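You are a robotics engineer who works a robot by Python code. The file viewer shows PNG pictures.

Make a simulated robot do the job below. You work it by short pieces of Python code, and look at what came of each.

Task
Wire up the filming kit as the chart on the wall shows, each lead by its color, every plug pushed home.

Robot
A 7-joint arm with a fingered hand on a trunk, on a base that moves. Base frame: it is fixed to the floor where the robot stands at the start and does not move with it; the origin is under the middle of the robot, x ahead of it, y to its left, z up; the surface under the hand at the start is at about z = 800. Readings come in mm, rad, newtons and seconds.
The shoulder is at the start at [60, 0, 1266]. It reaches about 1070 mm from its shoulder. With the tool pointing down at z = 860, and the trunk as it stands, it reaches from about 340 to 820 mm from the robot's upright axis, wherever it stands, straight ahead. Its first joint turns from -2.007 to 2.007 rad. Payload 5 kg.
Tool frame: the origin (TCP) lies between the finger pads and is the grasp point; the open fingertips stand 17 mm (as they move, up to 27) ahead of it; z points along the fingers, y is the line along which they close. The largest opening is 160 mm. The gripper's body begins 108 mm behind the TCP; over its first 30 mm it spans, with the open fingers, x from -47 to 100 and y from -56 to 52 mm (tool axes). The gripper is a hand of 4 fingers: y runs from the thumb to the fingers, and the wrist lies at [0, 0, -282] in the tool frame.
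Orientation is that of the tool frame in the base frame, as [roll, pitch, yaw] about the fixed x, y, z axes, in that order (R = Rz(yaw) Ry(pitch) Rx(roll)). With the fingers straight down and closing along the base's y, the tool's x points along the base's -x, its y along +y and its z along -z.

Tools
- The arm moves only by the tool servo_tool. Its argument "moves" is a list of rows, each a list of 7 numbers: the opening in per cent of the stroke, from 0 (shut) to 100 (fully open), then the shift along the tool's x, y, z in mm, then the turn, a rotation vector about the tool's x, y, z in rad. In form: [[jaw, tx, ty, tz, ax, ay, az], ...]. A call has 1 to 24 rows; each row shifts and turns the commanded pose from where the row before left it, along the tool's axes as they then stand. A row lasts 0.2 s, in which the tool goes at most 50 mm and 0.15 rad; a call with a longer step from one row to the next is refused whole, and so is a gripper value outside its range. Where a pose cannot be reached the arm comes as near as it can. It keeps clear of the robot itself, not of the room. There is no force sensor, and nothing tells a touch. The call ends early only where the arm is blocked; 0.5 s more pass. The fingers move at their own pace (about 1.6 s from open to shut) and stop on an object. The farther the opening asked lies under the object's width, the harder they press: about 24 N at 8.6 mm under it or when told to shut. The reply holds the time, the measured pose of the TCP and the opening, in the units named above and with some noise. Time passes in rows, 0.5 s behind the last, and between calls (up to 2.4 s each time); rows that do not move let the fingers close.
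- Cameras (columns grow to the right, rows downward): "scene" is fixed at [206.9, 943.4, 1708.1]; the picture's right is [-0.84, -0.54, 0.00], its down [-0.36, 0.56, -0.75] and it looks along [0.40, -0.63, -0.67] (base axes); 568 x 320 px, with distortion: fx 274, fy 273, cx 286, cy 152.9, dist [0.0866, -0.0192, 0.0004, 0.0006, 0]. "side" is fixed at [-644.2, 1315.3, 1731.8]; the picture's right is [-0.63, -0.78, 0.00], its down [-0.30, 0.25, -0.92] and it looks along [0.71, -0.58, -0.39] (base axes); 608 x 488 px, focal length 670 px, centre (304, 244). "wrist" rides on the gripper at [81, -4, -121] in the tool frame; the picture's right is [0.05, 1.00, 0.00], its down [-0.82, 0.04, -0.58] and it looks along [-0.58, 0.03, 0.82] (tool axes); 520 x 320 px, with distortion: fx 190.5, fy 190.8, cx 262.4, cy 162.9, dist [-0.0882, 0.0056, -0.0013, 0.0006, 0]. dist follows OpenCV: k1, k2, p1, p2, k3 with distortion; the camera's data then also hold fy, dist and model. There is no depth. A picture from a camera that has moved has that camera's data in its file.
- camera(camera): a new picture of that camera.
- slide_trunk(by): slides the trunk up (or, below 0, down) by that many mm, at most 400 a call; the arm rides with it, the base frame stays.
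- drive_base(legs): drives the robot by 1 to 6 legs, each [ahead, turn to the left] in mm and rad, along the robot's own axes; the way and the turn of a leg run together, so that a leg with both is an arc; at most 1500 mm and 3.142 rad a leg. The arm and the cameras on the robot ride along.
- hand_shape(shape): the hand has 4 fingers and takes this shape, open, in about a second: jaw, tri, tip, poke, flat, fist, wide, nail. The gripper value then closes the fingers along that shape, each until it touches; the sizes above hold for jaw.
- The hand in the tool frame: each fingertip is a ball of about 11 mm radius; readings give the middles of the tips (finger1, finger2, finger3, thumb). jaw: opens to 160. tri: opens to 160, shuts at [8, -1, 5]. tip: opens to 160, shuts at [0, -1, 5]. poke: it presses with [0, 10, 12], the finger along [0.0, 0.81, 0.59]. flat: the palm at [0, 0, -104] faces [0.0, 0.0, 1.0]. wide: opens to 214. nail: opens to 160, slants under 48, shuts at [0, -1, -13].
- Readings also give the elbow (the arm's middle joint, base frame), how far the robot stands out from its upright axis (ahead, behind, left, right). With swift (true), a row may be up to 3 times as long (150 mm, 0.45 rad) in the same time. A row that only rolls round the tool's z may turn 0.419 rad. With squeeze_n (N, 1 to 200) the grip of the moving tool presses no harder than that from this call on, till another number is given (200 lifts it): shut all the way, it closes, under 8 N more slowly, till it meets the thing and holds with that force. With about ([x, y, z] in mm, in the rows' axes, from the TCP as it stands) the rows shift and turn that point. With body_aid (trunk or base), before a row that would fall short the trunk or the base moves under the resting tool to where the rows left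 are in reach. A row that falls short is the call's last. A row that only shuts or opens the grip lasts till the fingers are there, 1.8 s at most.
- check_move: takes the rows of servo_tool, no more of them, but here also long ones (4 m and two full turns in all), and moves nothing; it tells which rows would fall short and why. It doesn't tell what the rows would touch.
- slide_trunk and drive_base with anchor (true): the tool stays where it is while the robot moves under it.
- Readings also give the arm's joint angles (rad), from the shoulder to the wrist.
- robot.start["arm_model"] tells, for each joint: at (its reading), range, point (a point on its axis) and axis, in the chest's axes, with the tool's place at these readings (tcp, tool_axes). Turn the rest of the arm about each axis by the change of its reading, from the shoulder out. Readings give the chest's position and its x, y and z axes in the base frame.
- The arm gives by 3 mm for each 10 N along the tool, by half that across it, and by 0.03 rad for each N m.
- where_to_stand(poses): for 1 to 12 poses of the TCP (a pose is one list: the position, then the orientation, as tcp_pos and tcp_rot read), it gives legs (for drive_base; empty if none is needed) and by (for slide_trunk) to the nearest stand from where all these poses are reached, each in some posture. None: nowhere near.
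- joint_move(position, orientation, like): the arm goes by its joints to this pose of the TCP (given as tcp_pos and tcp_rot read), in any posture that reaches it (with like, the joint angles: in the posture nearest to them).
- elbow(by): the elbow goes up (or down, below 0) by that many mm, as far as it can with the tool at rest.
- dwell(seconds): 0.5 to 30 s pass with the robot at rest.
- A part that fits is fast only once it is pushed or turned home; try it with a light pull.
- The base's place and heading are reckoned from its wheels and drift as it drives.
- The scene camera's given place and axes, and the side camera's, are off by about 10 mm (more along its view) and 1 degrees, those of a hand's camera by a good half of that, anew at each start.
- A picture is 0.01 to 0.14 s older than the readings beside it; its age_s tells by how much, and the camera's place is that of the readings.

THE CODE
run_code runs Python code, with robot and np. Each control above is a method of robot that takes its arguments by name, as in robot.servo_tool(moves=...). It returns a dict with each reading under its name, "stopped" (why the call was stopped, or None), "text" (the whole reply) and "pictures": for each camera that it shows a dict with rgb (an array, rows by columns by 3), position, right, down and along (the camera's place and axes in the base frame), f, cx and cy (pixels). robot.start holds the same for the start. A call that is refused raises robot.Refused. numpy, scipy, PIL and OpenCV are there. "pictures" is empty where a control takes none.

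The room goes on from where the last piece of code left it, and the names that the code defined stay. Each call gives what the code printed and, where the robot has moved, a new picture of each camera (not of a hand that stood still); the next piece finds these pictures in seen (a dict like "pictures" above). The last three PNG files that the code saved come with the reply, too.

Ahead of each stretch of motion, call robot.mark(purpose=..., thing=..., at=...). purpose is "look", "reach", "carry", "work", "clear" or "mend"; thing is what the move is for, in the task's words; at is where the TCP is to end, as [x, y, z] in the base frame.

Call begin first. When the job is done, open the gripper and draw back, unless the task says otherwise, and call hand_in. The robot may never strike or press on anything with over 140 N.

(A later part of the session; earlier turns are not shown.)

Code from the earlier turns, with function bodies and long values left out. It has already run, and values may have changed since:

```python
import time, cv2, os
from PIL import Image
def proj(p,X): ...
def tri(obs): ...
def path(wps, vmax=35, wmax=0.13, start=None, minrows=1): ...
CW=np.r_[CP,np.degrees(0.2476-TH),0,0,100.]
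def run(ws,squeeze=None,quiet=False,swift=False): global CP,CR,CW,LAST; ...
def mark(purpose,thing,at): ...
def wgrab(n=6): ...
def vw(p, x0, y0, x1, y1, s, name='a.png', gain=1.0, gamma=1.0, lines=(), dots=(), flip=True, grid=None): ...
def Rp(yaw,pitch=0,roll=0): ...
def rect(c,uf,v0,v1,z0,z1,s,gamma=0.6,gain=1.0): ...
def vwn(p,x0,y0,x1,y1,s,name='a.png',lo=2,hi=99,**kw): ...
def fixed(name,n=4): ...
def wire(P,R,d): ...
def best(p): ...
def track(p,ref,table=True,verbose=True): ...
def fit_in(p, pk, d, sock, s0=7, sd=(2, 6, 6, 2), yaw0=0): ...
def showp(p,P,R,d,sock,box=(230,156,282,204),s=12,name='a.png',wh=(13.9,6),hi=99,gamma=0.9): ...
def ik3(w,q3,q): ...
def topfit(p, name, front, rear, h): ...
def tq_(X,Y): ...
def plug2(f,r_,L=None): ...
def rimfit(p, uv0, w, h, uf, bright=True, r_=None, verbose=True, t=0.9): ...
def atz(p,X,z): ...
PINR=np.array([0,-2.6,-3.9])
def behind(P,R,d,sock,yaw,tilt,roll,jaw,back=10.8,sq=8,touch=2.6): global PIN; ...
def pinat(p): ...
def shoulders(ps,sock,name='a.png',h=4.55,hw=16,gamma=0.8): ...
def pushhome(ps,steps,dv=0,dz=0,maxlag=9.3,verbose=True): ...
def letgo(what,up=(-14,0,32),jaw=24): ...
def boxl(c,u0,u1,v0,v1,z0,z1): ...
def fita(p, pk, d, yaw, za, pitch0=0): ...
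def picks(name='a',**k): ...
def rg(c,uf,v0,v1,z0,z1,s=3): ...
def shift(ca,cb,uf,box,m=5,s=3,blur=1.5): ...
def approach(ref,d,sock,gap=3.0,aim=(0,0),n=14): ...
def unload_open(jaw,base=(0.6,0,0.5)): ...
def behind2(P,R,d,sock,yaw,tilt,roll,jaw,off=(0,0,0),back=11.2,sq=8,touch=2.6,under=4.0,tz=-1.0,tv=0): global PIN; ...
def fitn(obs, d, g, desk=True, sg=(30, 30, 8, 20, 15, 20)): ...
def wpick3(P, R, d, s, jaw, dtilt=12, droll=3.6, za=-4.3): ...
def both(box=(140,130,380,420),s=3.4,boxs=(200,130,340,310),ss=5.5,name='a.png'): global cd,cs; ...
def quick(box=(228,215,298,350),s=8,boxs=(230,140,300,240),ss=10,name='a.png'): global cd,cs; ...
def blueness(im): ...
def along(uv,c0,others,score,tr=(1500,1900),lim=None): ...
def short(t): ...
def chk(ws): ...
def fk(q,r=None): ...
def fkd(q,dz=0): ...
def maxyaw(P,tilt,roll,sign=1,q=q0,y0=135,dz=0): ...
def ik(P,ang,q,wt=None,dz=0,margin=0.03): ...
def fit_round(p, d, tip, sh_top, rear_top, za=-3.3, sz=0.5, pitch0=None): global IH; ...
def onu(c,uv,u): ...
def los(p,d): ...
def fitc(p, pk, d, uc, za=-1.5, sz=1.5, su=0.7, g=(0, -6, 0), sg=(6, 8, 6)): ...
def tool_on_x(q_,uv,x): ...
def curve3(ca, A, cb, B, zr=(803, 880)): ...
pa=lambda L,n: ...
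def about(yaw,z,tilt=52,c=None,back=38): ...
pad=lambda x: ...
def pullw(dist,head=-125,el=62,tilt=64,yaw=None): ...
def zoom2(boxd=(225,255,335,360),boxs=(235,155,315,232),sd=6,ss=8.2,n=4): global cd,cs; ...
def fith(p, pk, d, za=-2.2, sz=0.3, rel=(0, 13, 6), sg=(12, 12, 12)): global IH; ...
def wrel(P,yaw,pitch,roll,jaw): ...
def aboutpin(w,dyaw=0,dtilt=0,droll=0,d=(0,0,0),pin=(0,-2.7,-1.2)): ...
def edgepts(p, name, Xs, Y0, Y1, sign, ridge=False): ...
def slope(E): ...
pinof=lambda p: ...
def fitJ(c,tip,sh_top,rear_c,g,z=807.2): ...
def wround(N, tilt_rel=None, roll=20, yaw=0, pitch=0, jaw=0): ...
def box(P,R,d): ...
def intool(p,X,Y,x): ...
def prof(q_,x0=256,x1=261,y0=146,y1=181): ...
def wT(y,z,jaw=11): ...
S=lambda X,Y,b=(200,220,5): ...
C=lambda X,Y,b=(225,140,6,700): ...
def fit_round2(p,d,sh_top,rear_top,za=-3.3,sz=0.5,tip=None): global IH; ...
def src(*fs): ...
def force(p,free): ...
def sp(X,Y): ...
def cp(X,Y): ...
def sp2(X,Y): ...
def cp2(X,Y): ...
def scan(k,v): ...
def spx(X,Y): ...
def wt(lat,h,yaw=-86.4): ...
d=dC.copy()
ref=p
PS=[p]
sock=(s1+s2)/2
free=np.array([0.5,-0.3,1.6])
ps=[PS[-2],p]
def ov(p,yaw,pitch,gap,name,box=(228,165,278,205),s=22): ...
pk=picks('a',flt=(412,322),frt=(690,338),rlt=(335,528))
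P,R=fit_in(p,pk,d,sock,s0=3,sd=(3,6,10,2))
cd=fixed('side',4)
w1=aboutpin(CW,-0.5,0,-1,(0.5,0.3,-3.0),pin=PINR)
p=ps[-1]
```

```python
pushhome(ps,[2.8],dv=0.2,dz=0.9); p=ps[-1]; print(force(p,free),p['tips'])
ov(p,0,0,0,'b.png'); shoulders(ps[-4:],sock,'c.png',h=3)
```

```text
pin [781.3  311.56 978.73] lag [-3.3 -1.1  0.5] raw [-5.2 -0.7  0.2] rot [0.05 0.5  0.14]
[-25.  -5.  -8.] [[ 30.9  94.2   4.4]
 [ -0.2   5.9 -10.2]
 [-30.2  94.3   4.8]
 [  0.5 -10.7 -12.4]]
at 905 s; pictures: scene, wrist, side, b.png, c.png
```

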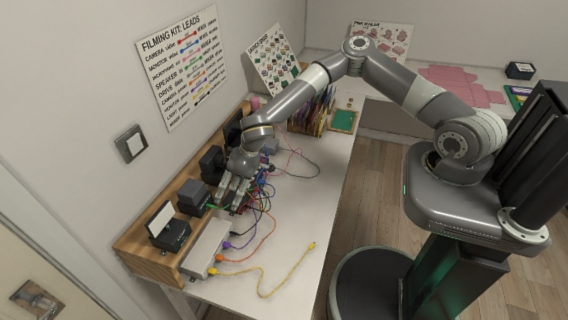

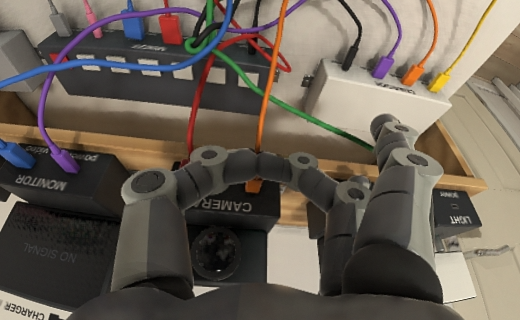

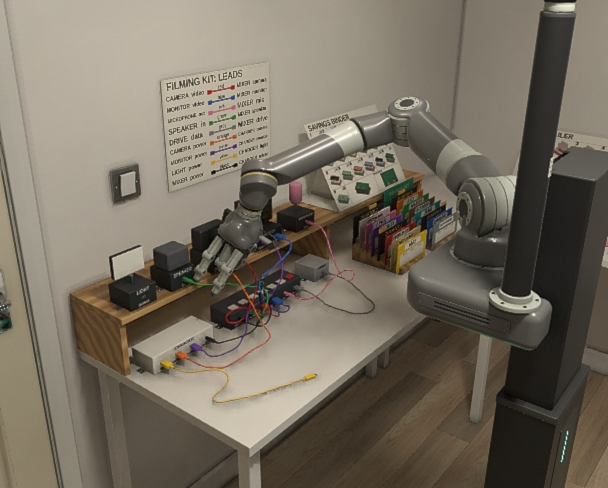

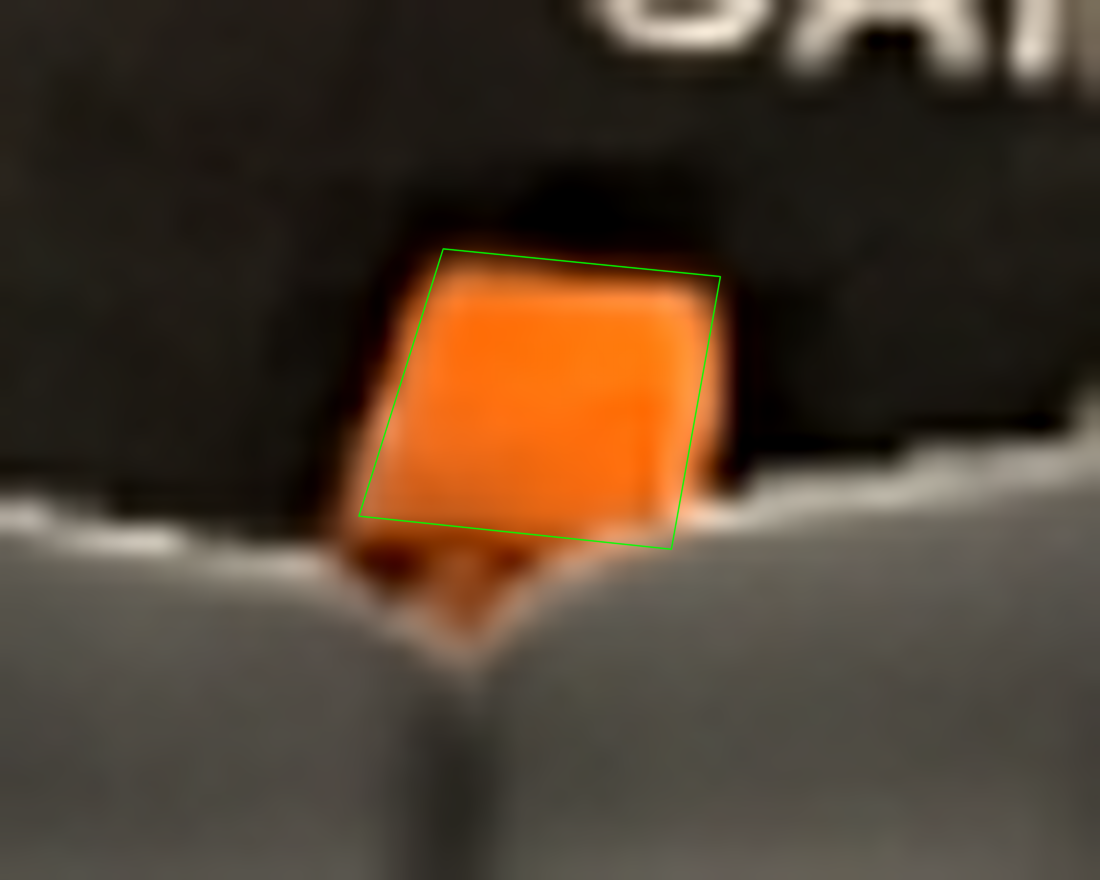

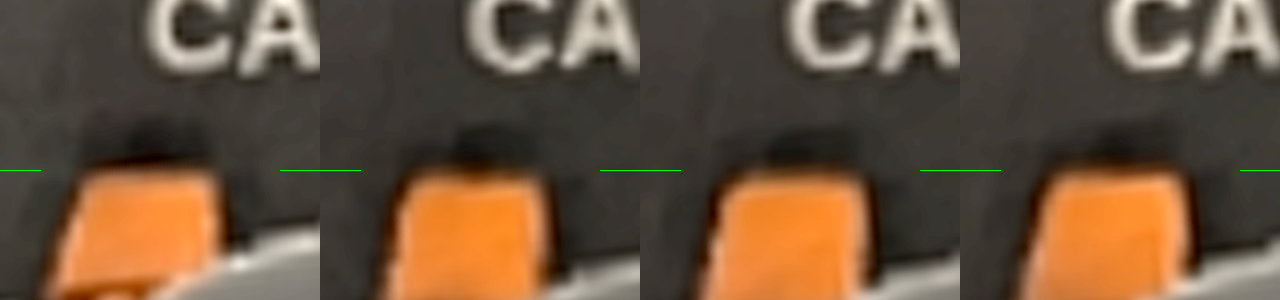

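```python
pushhome(ps,[2.2],dv=0.1,dz=0.5); p=ps[-1]; print(force(p,free),p['tips'])
ov(p,0,0,0,'b.png'); shoulders(ps[-4:],sock,'c.png',h=3)
```

```text
pin [785.06 311.04 982.41] lag [-1.8 -1.7  3.7] raw [-2.5 -1.7  3.7] rot [0.02 0.3  0.06]
[-12.  -9.   5.] [[ 30.4  98.9   2. ]
 [ -0.5   6.2 -11.8]
 [-29.6  99.2   2.8]
 [  0.2 -10.6 -12.7]]
at 906 s; pictures: scene, wrist, side, b.png, c.png
```

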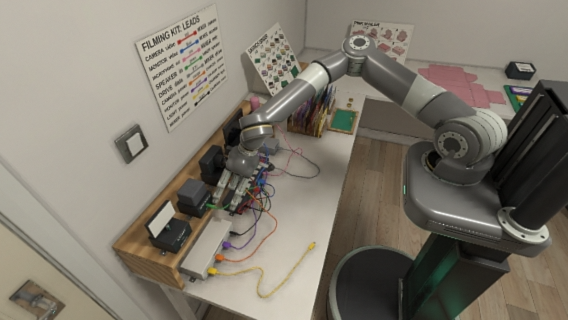

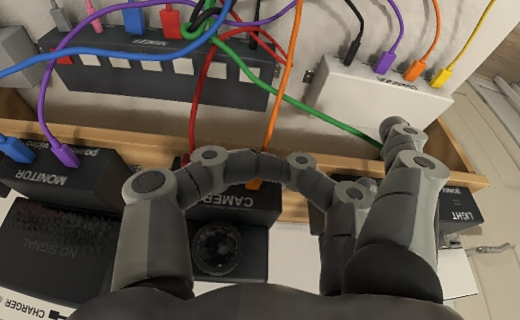

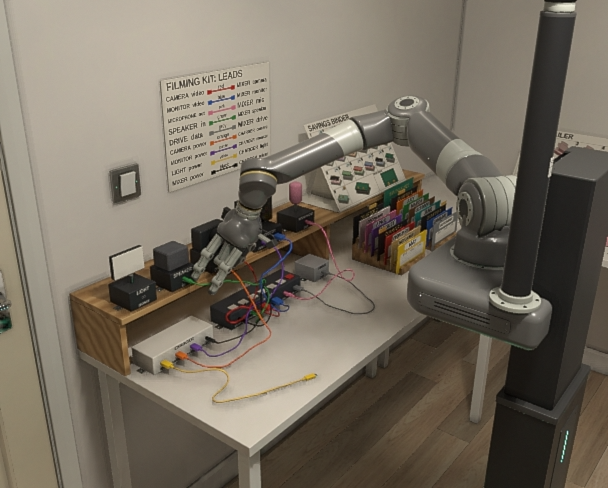

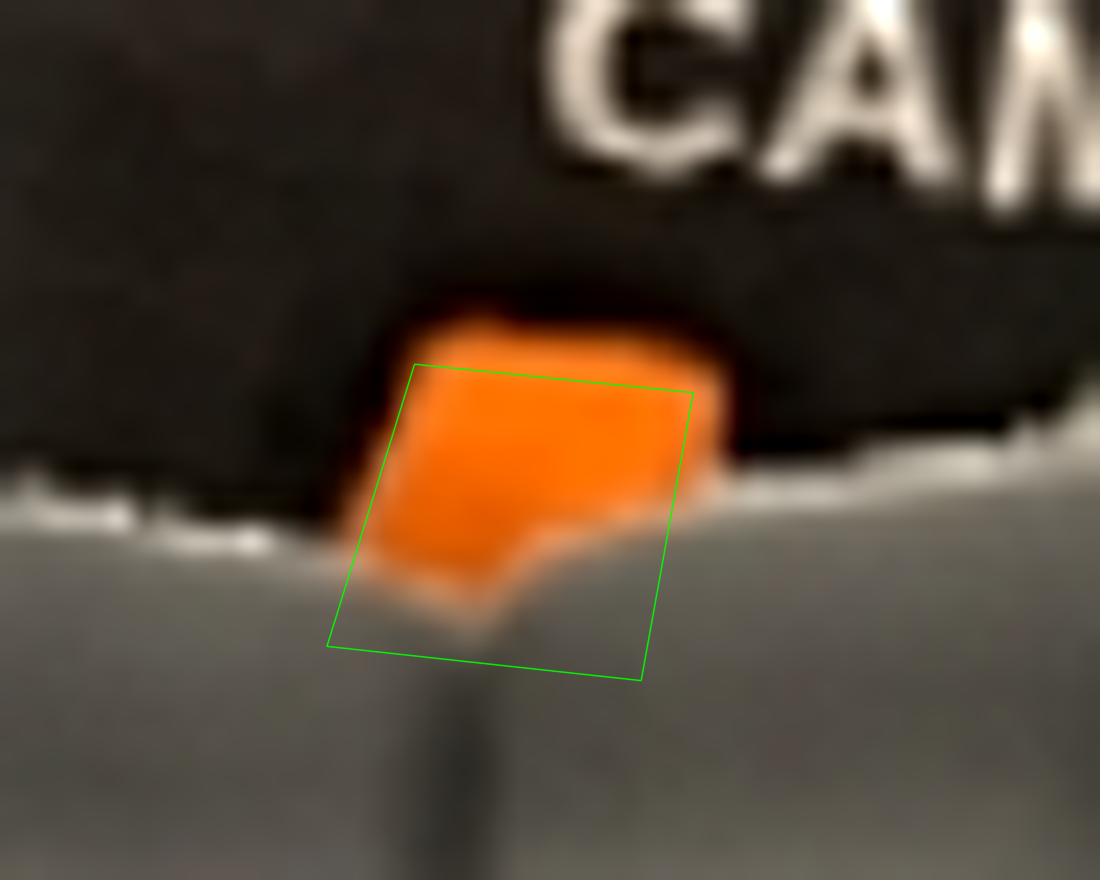

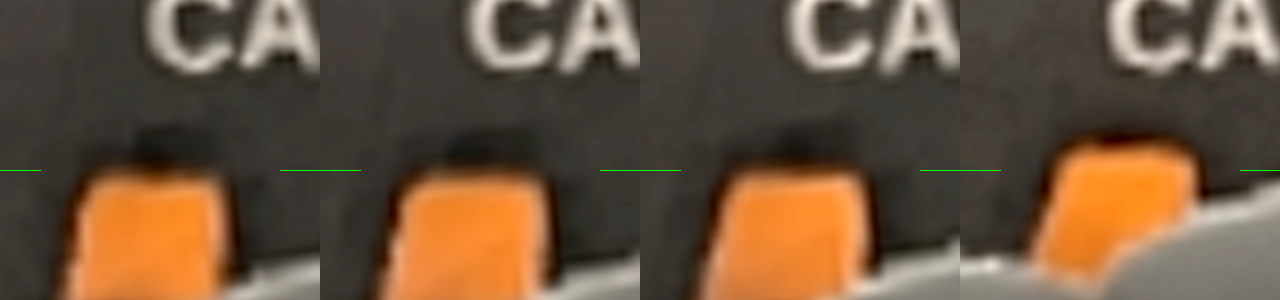

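```python
q=wgrab(24); track(q,ref); 
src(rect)
def strip(q_,hw=14,lo=8,hi=14,s=20,top=110,gamma=0.8):
    c=best(q_); a=rect(c,sock[0],sock[1]-hw,sock[1]+hw,sock[2]-lo,sock[2]+hi,s,gamma=1.0).astype(float)
    a=np.clip((a/top)**gamma*255,0,255).astype(np.uint8).copy()
    for h in (0,3,6):
        for x0 in (0,a.shape[1]-40): cv2.line(a,(x0,int((hi-h)*s)),(x0+40,int((hi-h)*s)),(0,255,0),1)
    return a
L=ps[-9:-1]+[q]
Image.fromarray(np.vstack([np.hstack([strip(x) for x in L[i:i+3]]) for i in (0,3,6)])).save('a.png')
print([pinat(x) for x in L])
vw(q,200,120,330,215,10,'b.png',gamma=0.7)
```

```text
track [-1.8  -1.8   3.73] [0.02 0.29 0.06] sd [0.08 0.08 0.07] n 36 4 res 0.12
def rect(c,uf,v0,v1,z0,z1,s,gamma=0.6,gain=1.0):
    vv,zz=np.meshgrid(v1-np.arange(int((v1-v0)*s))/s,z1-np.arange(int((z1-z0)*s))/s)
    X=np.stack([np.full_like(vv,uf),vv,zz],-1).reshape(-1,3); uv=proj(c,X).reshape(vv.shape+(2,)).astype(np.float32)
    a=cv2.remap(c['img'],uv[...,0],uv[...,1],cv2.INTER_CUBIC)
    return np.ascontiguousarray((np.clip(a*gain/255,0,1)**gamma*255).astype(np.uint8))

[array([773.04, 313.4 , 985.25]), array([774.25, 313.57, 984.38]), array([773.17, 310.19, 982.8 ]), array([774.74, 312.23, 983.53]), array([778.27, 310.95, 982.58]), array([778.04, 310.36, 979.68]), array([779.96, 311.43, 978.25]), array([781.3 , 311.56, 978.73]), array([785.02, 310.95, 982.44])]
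at 906 s; pictures: a.png, b.png
```

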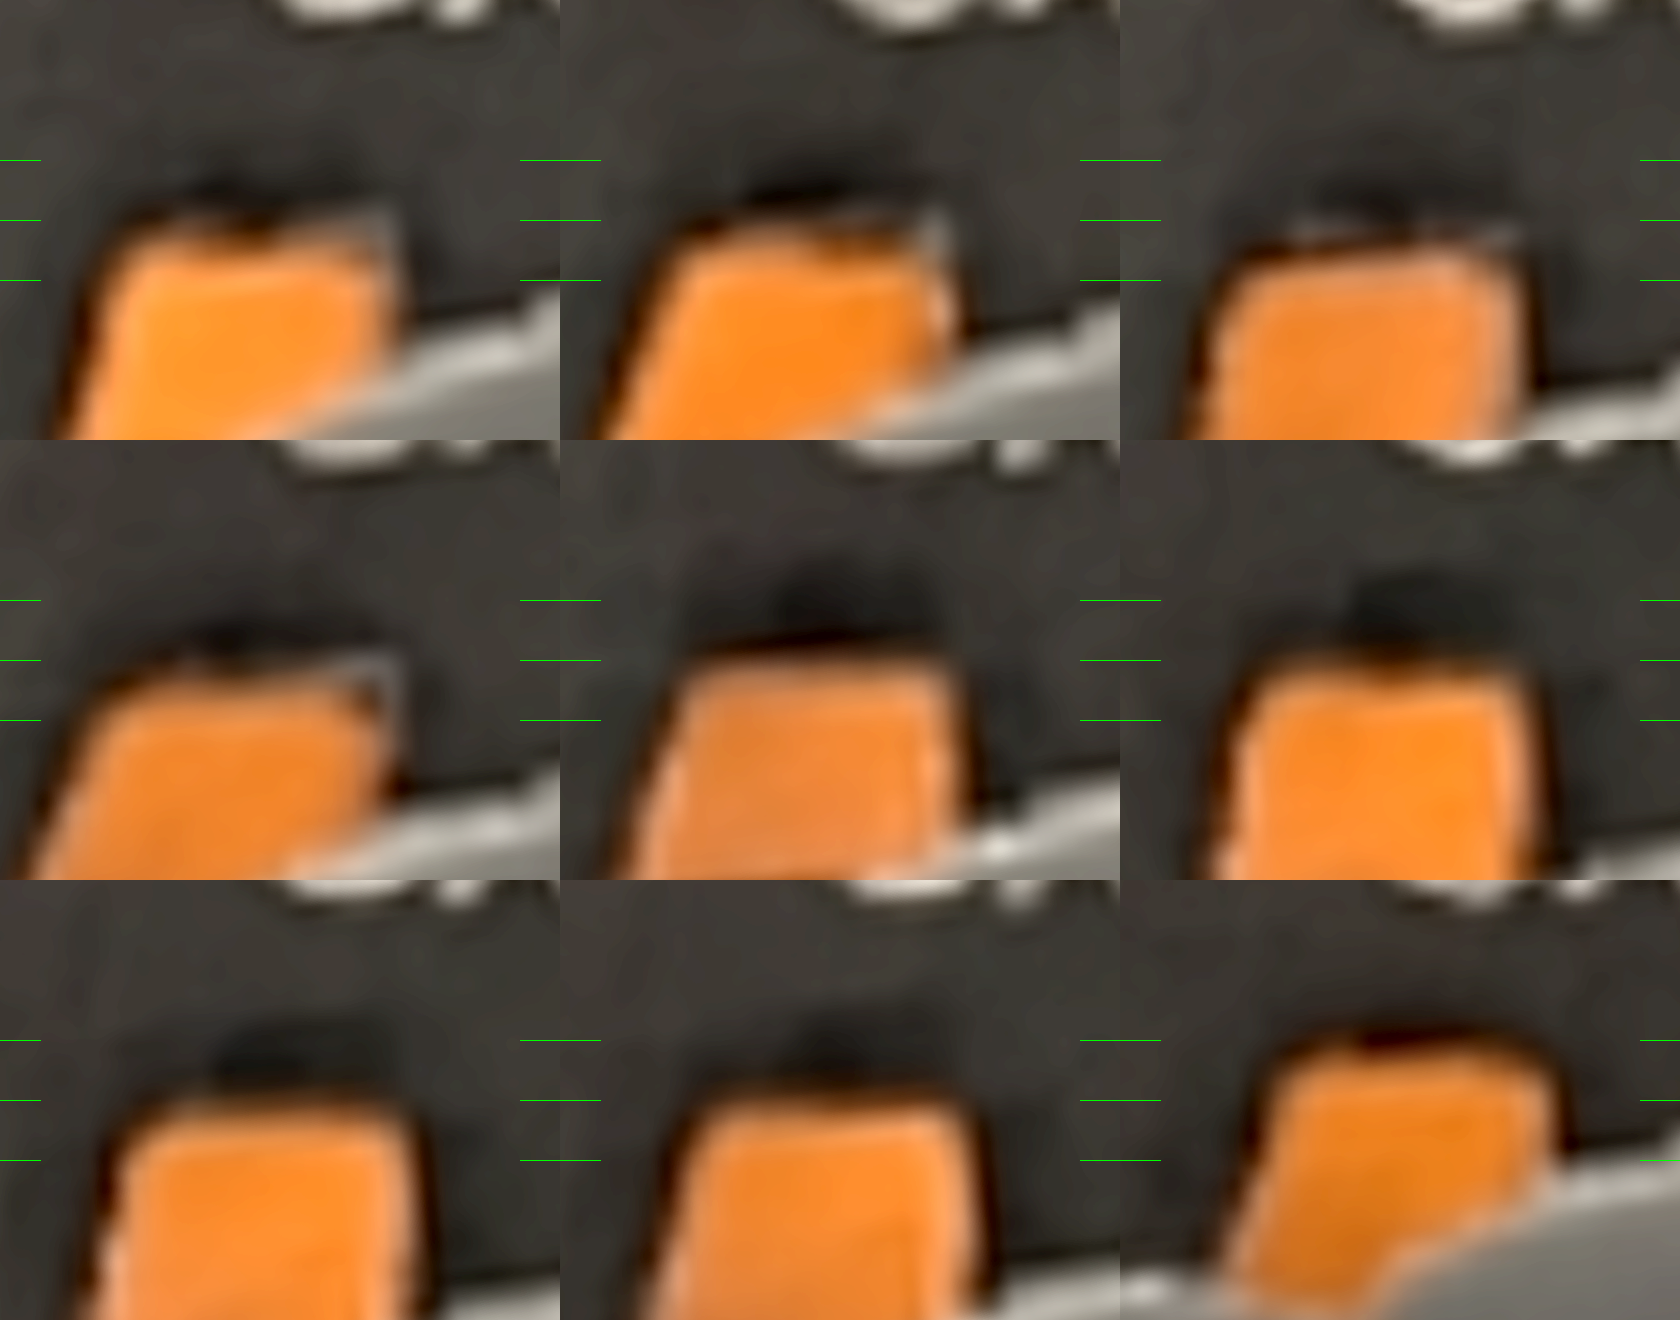

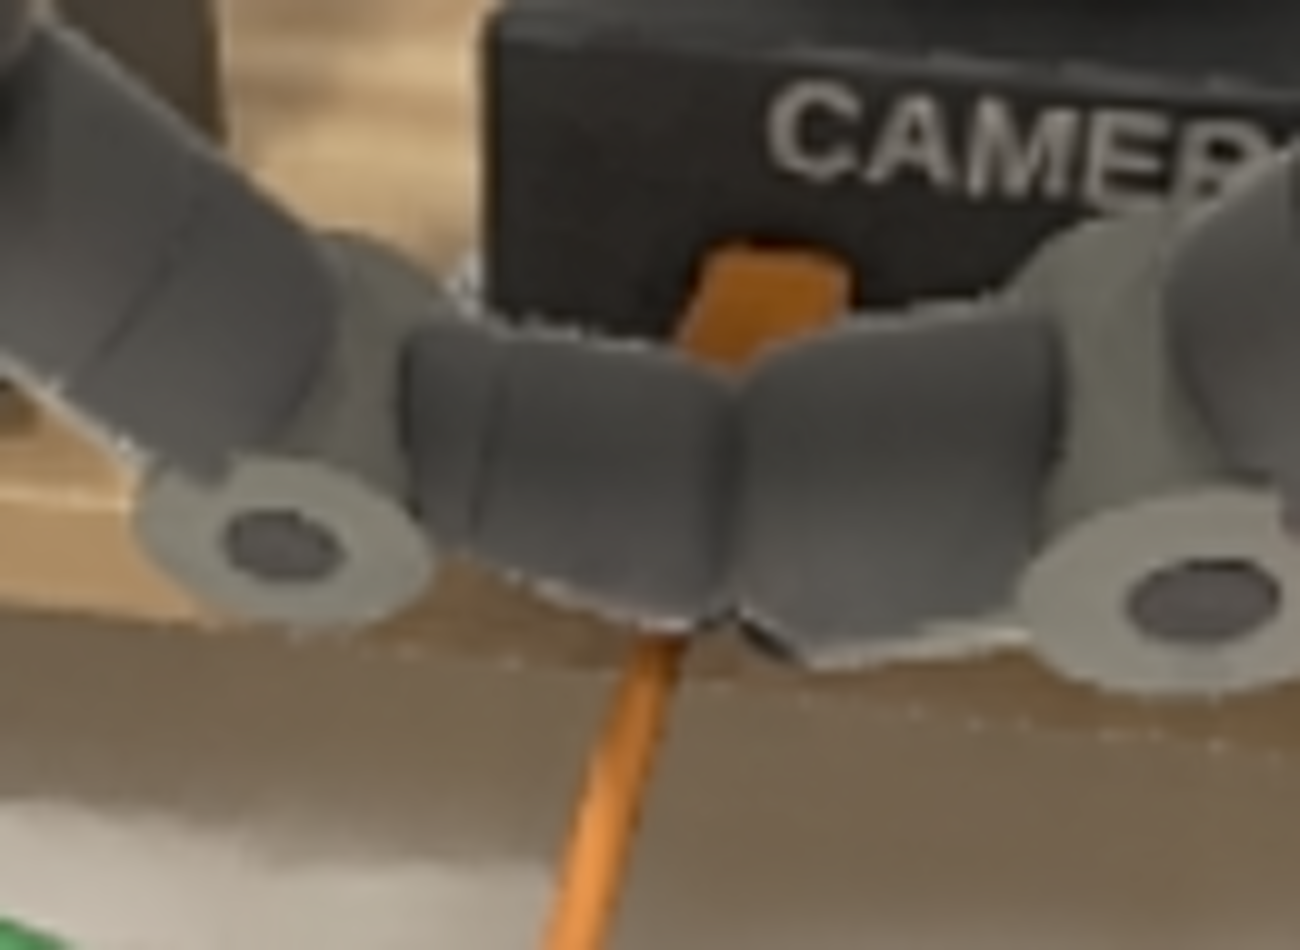

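```python
def strip2(q_,hw=14,lo=8,hi=16,s=20,a0=15,a1=70):
    c=best(q_); a=rect(c,sock[0],sock[1]-hw,sock[1]+hw,sock[2]-lo,sock[2]+hi,s,gamma=1.0).astype(float)
    a=np.clip((a-a0)/(a1-a0)*255,0,255).astype(np.uint8).copy()
    for h in (0,3,6,9):
        for x0 in (0,a.shape[1]-40): cv2.line(a,(x0,int((hi-h)*s)),(x0+40,int((hi-h)*s)),(0,255,0),1)
    return a
i0=[i for i,x in enumerate(PS) if x is ps[0]][0]
L=[PS[i0-6],PS[i0-2],ps[0],ps[1],ps[-2],q]
Image.fromarray(np.vstack([np.hstack([strip2(x) for x in L[i:i+3]]) for i in (0,3)])).save('a.png')
cd=fixed('side',8); cs=fixed('scene',8)
vw(cd,195,235,275,310,12,'b.png',flip=False,gamma=0.7); vw(cs,205,160,285,240,12,'c.png',flip=False,gamma=0.7)
print(proj(cd,np.array([sock,sock-[30,0,0],pinat(q)])),proj(cs,np.array([sock,sock-[30,0,0],pinat(q)])))
```

```text
[[218.423 261.085]
 [226.764 264.2  ]
 [229.717 265.993]] [[224.439 177.31 ]
 [232.044 179.244]
 [234.609 180.089]]
at 906 s; pictures: a.png, b.png, c.png
```

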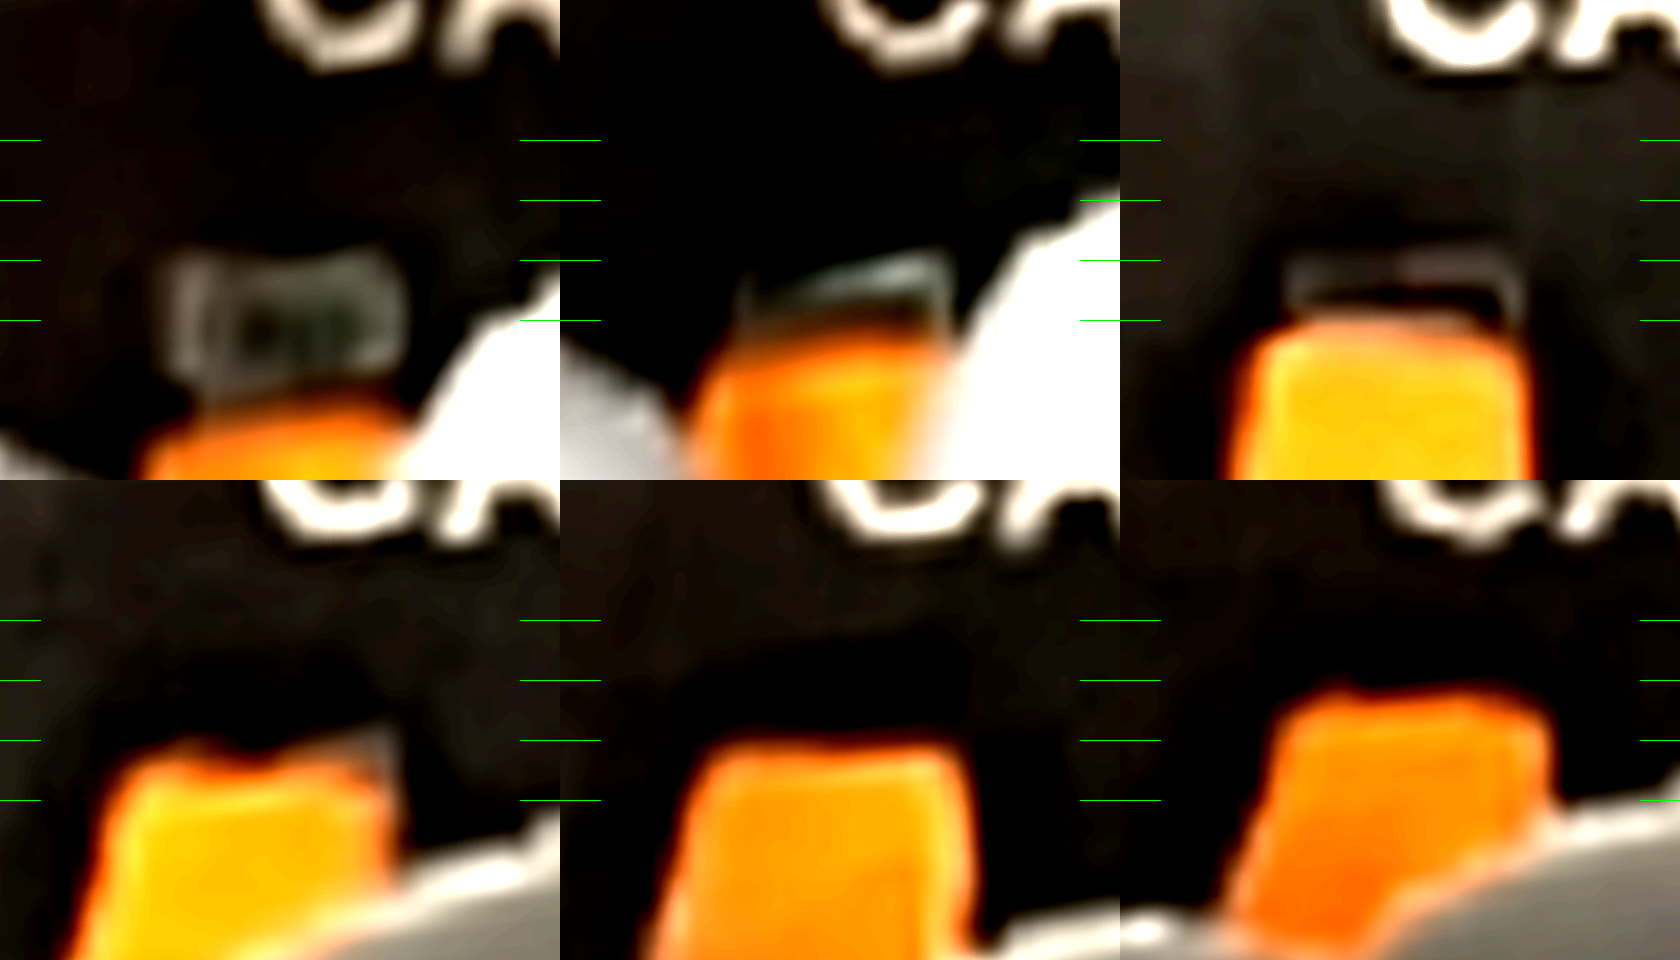

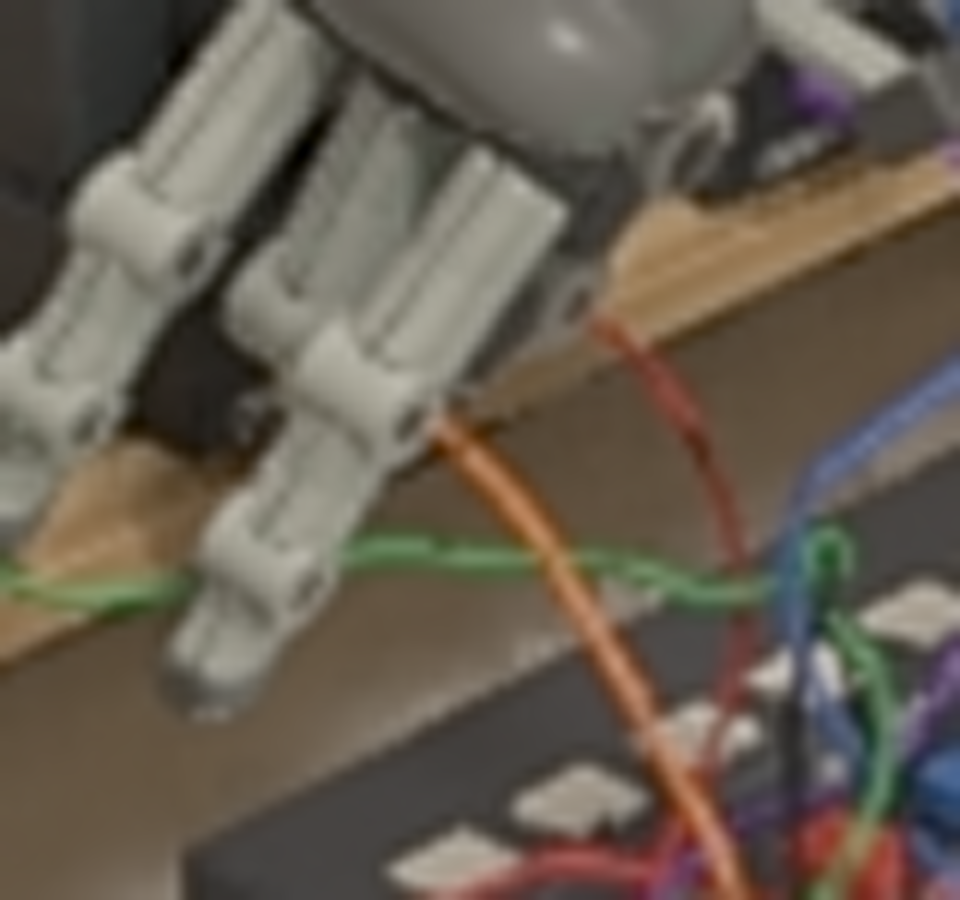

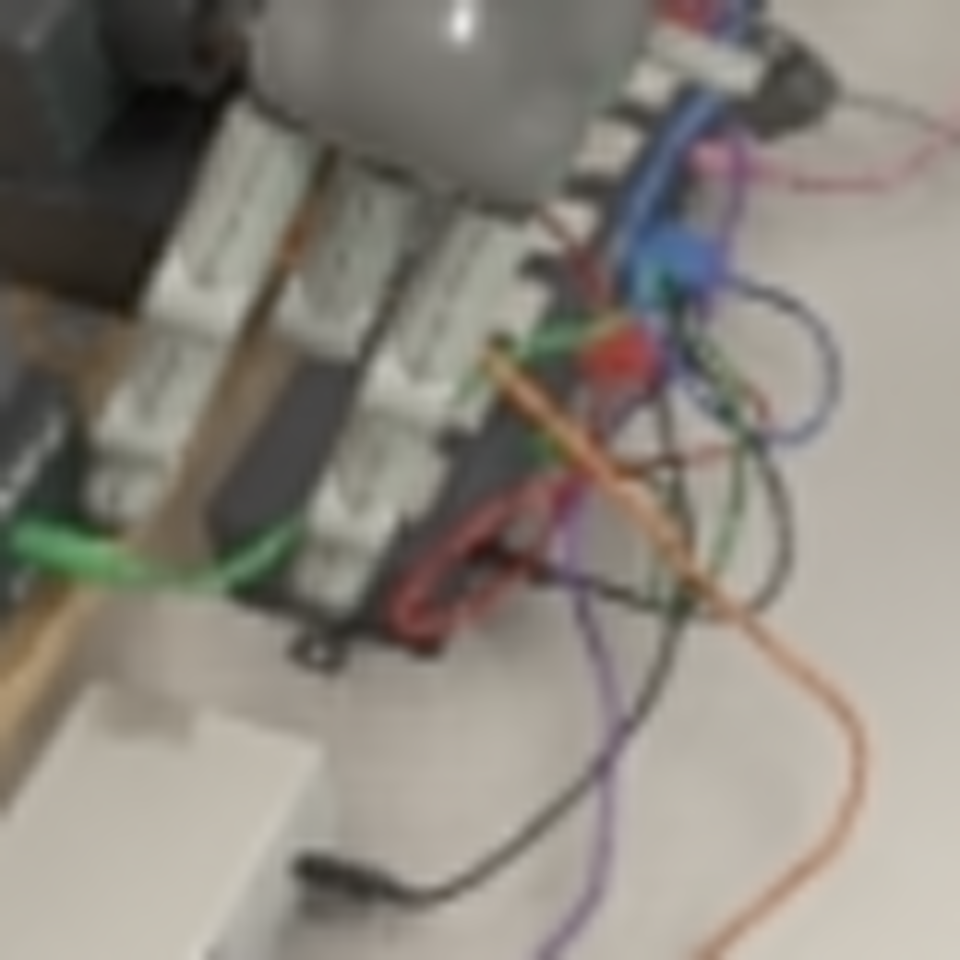

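```python
def strip3(q_,hw=14,lo=8,hi=16,s=20):
    c=best(q_); a=rect(c,sock[0],sock[1]-hw,sock[1]+hw,sock[2]-lo,sock[2]+hi,s,gamma=1.0).astype(float).mean(2)
    bg=np.median(a[100:200,:120]); a=np.clip((a/bg)*150,0,255).astype(np.uint8); a=np.dstack([a]*3).copy()
    for h in (0,3,6,9):
        for x0 in (0,a.shape[1]-40): cv2.line(a,(x0,int((hi-h)*s)),(x0+40,int((hi-h)*s)),(0,255,0),1)
    return a
L=[ps[0],ps[1],ps[5],ps[6],ps[-2],q]
Image.fromarray(np.vstack([np.hstack([strip3(x) for x in L[i:i+3]]) for i in (0,3)])).save('a.png')
# flush purple plug for comparison
sk=sock.copy(); sock=np.array([824.4,138.5,985.5]); b=strip3(q); sock=sk; Image.fromarray(b).save('b.png')
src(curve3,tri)
```

```text
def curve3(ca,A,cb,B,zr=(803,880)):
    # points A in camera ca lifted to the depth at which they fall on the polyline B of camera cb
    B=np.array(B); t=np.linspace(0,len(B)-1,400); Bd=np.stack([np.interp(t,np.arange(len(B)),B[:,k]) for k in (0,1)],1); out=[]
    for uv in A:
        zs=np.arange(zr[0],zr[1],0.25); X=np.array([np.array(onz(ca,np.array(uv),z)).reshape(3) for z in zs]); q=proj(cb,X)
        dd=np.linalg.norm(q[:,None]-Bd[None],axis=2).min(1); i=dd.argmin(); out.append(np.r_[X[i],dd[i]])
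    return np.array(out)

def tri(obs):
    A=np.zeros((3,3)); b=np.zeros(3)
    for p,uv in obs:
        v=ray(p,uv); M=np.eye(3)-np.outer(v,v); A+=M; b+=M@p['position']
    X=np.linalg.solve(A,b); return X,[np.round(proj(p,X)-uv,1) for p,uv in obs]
at 906 s; pictures: a.png, b.png
```

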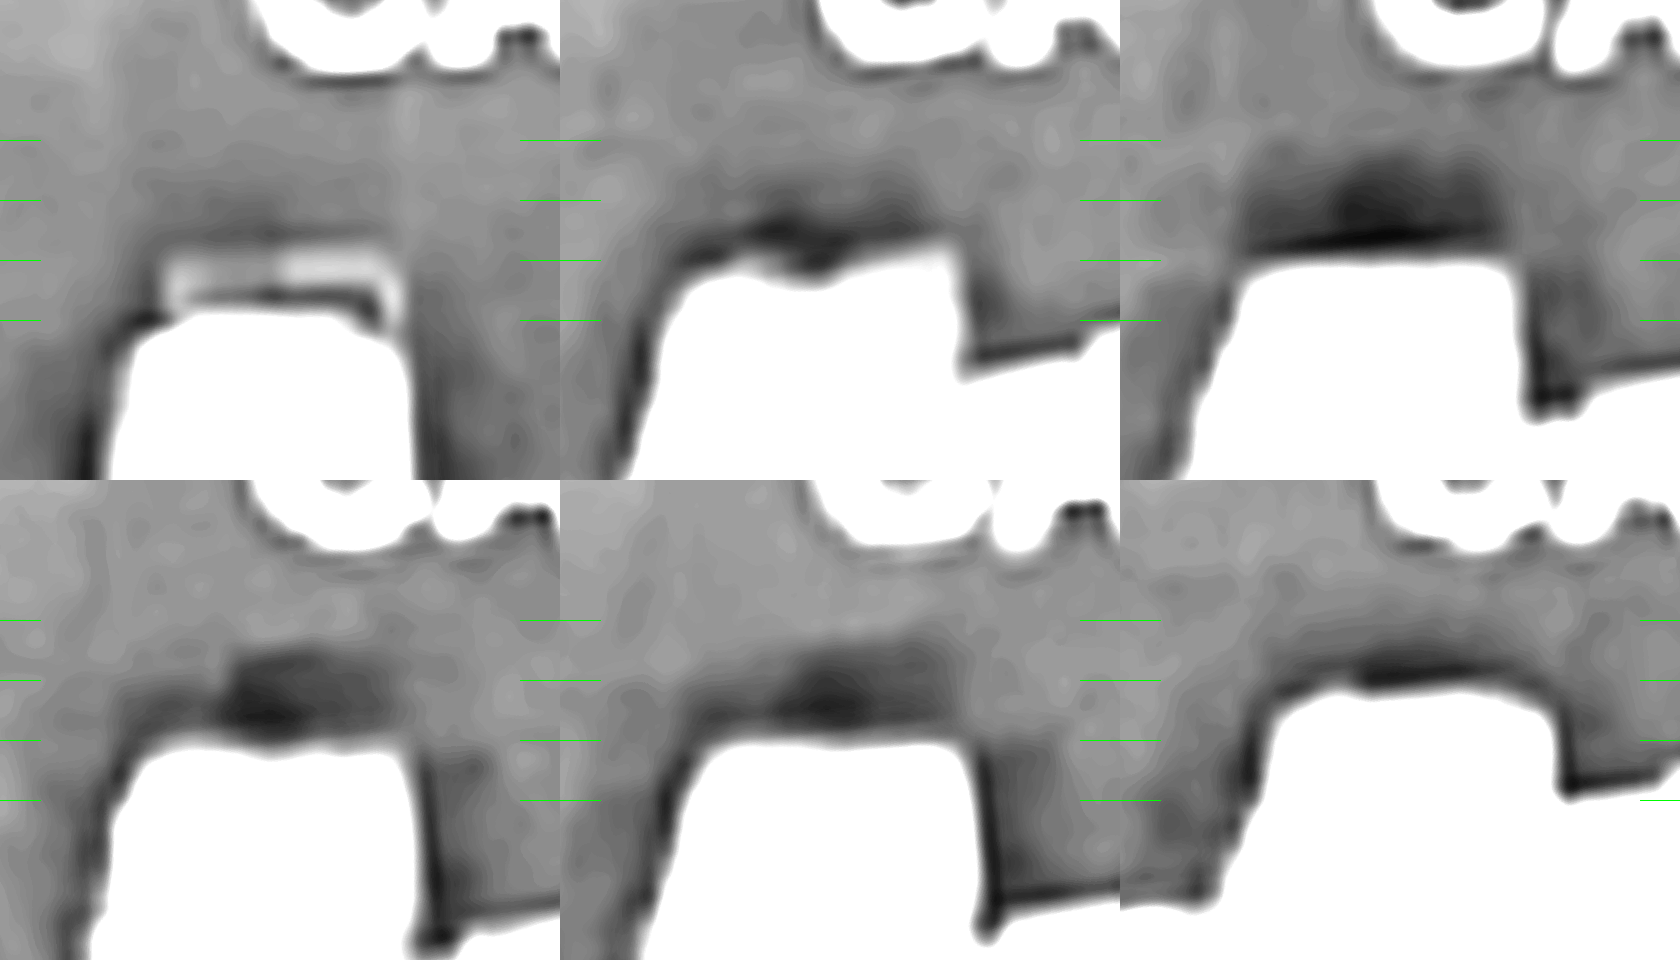

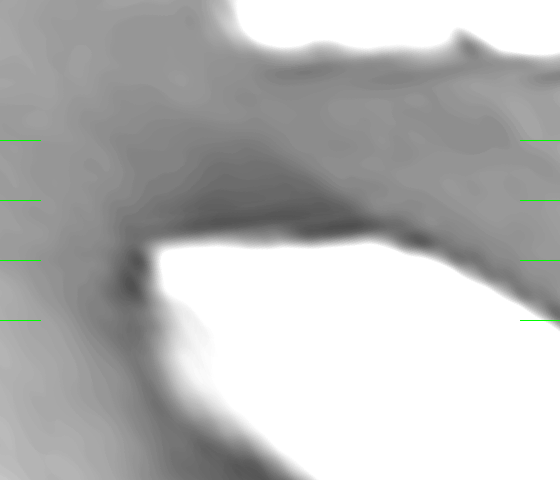

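```python
cs=fixed('scene',24); cd=fixed('side',24)
def plugl(P,R): return wire(P,R,d)+[np.array([P-R@[d[0],0,0],P-R@[d[0]+11.6,0,0]])]
H1=(sock+[0,0,0],Rp(0,0,0)); R2=Rp(0,20,0); H2=(sock+[0,0,9.6]-R2@[8,0,0],R2)
g=np.array([[824,436,985],[780,436,985.]])
def sv(c,box,s):
    a=vw(c,*box,s,None,flip=False,gamma=0.7)
    b=vw(c,*box,s,None,flip=False,gamma=0.7,lines=[(proj(c,l),(0,255,0)) for l in plugl(*H1)]+[(proj(c,l),(0,255,255)) for l in plugl(*H2)]+[(proj(c,g),(255,0,0))])
    return np.hstack([a,b])
Image.fromarray(sv(cs,(203,168,253,212),16)).save('a.png')
# the cord in 3D: wrist against scene
c=best(q); vw(q,245,0,315,160,7,'b.png',flip=False)
import colorsys
def orange(img):
    f=img.astype(float); return (f[...,0]-f[...,2]>70)&(f[...,1]>0.3*f[...,0])&(f[...,1]<0.68*f[...,0])
m=orange(q['img']); A=[]
for y in range(150,40,-10):
    xs=np.where(m[y,255:310])[0]+255
    if len(xs): A.append((xs.mean(),y))
print(np.round(A,1))
ms=orange(cs['img']); B=[]
for y in range(188,216):
    xs=np.where(ms[y,240:280])[0]+240
    if len(xs): B.append((xs.mean(),y))
print(np.round(B,1))
```

```text
[[266.5 140. ]
 [270.  130. ]
 [272.  120. ]
 [275.  110. ]
 [278.  100. ]
 [280.5  90. ]
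 [283.5  80. ]
 [286.5  70. ]
 [285.2  60. ]
 [280.8  50. ]]
[[256.5 188. ]
 [256.  189. ]
 [256.  190. ]
 [253.  197. ]
 [254.  198. ]
 [255.  199. ]]
at 906 s; pictures: a.png, b.png
```

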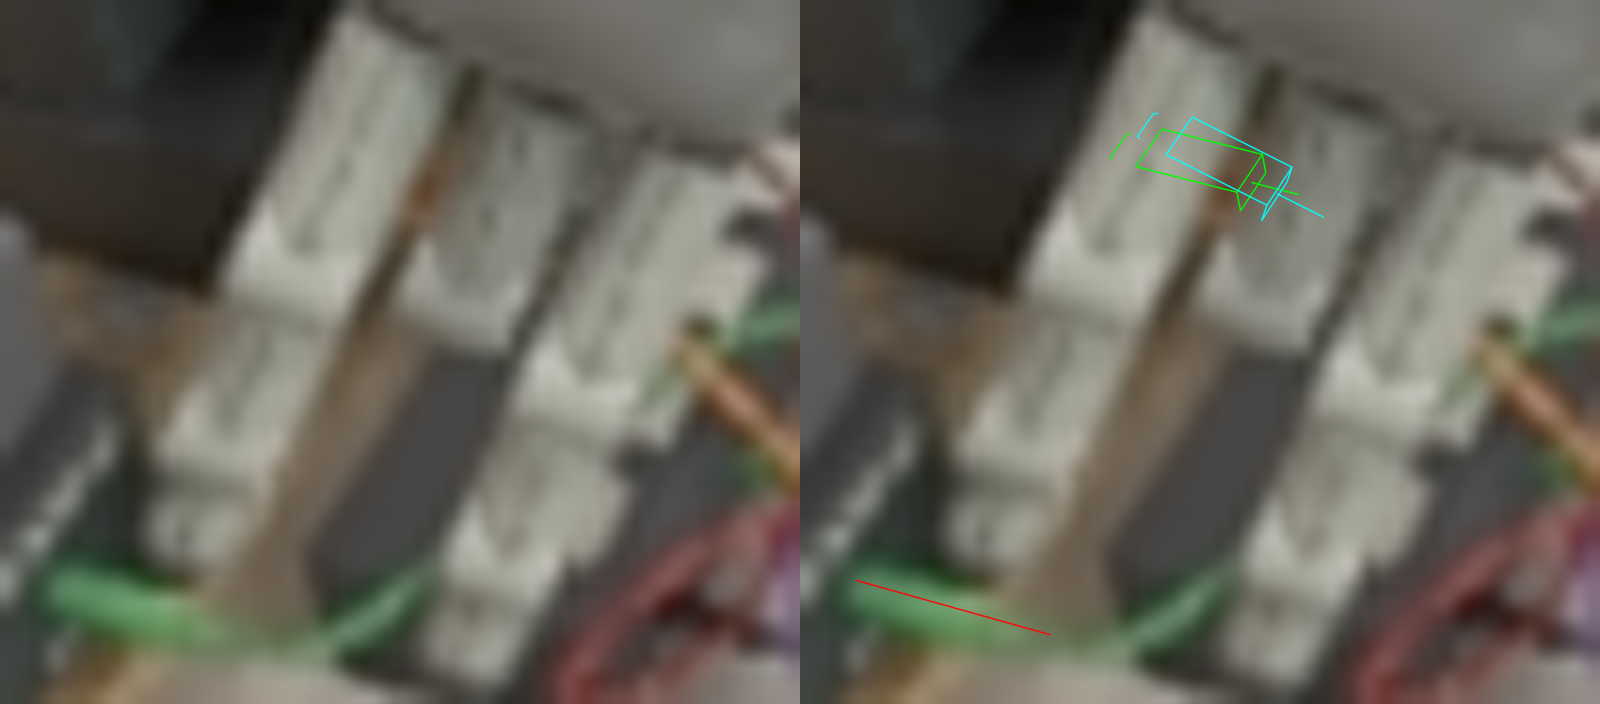

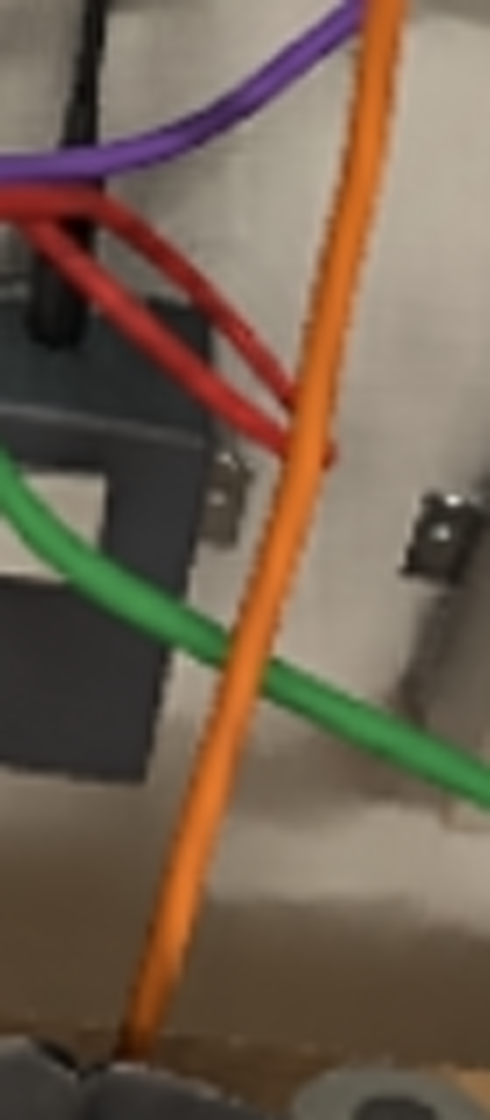

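```python
A=[(264.3,149),(266.5,140),(270,130),(272,120),(275,110),(278,100),(283.5,80),(288,60),(293,35)]
Bd=np.array([(228.5,267.6),(231.3,270.0),(234.6,273.1),(237.9,277.1),(244.6,287.1),(252.1,301.3),(256,309)])
Bs=np.array([(240,184.3),(245.3,189.1),(249.6,193.1),(256.6,200),(261.6,206)])
X1=curve3(c,A,cd,Bd,zr=(900,1000)); X2=curve3(c,A,cs,Bs,zr=(900,1000))
print(X1.round(1)); print(X2.round(1))
# check of method on the green cord / red cord
vw(cd,215,255,265,305,18,'a.png',flip=False,gamma=0.7,dots=[(proj(cd,np.array([pinat(q)])),(0,255,0))],lines=[(proj(cd,l),(0,255,0)) for l in plugl(*H1)]+[(proj(cd,l),(0,255,255)) for l in plugl(*H2)]);
```

```text
[[777.9 316.2 977.2   0. ]
 [770.4 316.6 974.2   0.1]
 [761.8 317.6 971.8   0. ]
 [755.8 317.9 967.5   0.1]
 [749.3 318.8 964.    0.1]
 [743.4 319.7 960.2   0. ]
 [732.6 321.2 952.2   0. ]
 [722.6 322.1 944.    0.1]
 [711.5 323.3 931.2   0. ]]
[[766.8 314.6 986.    3.2]
 [764.7 315.7 979.2   1.5]
 [760.3 317.4 973.2   0. ]
 [754.9 317.7 968.5   0. ]
 [748.9 318.7 964.5   0. ]
 [743.2 319.6 960.5   0. ]
 [732.6 321.2 952.2   0. ]
 [722.9 322.2 943.5   0. ]
 [711.3 323.2 931.8   0. ]]
at 906 s; pictures: a.png
```

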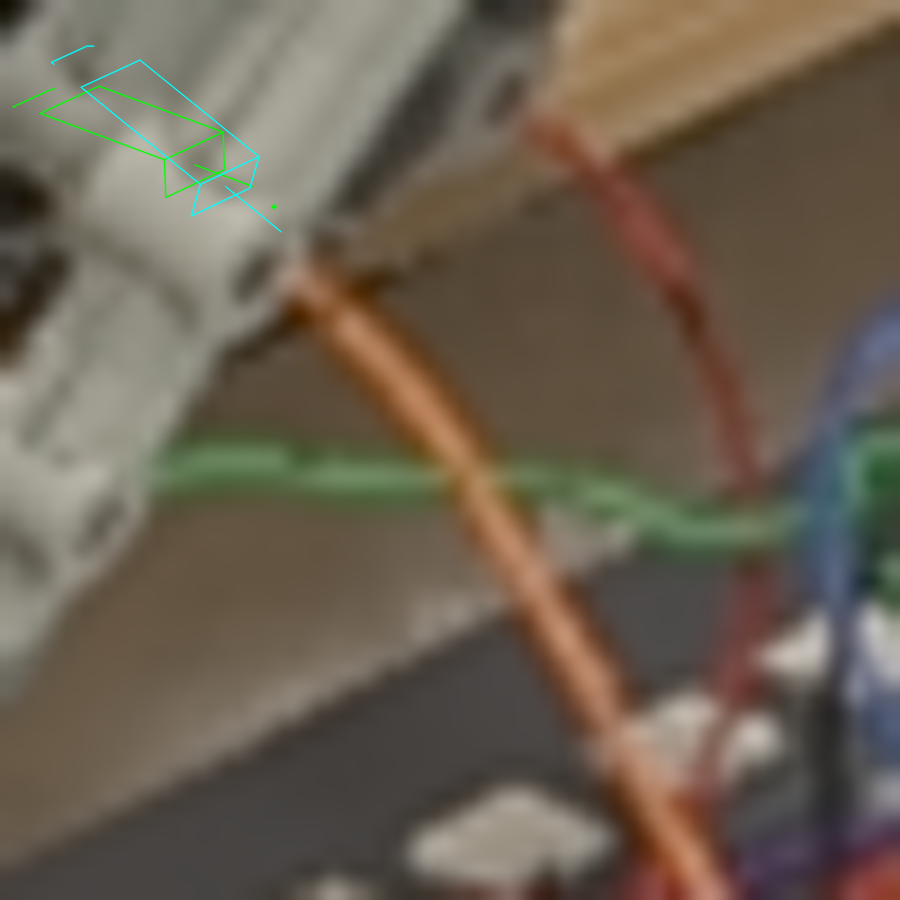

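```python
w1=CW+[-8,0,1,0,0,0,0]
mark('mend','orange plug',w1)
run(path([w1],minrows=3),quiet=True)
p=wgrab(6); track(p,ref); PS.append(p); print(pinat(p),p['tips'])
vw(p,130,0,460,260,4,'a.png'); quick(box=(200,235,300,370),s=7,boxs=(200,160,290,250),ss=10,name='b.png')
```

```text
track [ 0.35 -0.34  2.24] [0.05 0.19 0.12] sd [0.08 0.08 0.08] n 36 0 res 0.13
[779.17 312.42 981.95] [[ 29.8 101.7   1.7]
 [ -0.1   5.1 -10.6]
 [-30.4 101.    1.5]
 [  0.2 -10.6 -12.7]]
at 907 s; pictures: scene, wrist, side, a.png, b.png
```

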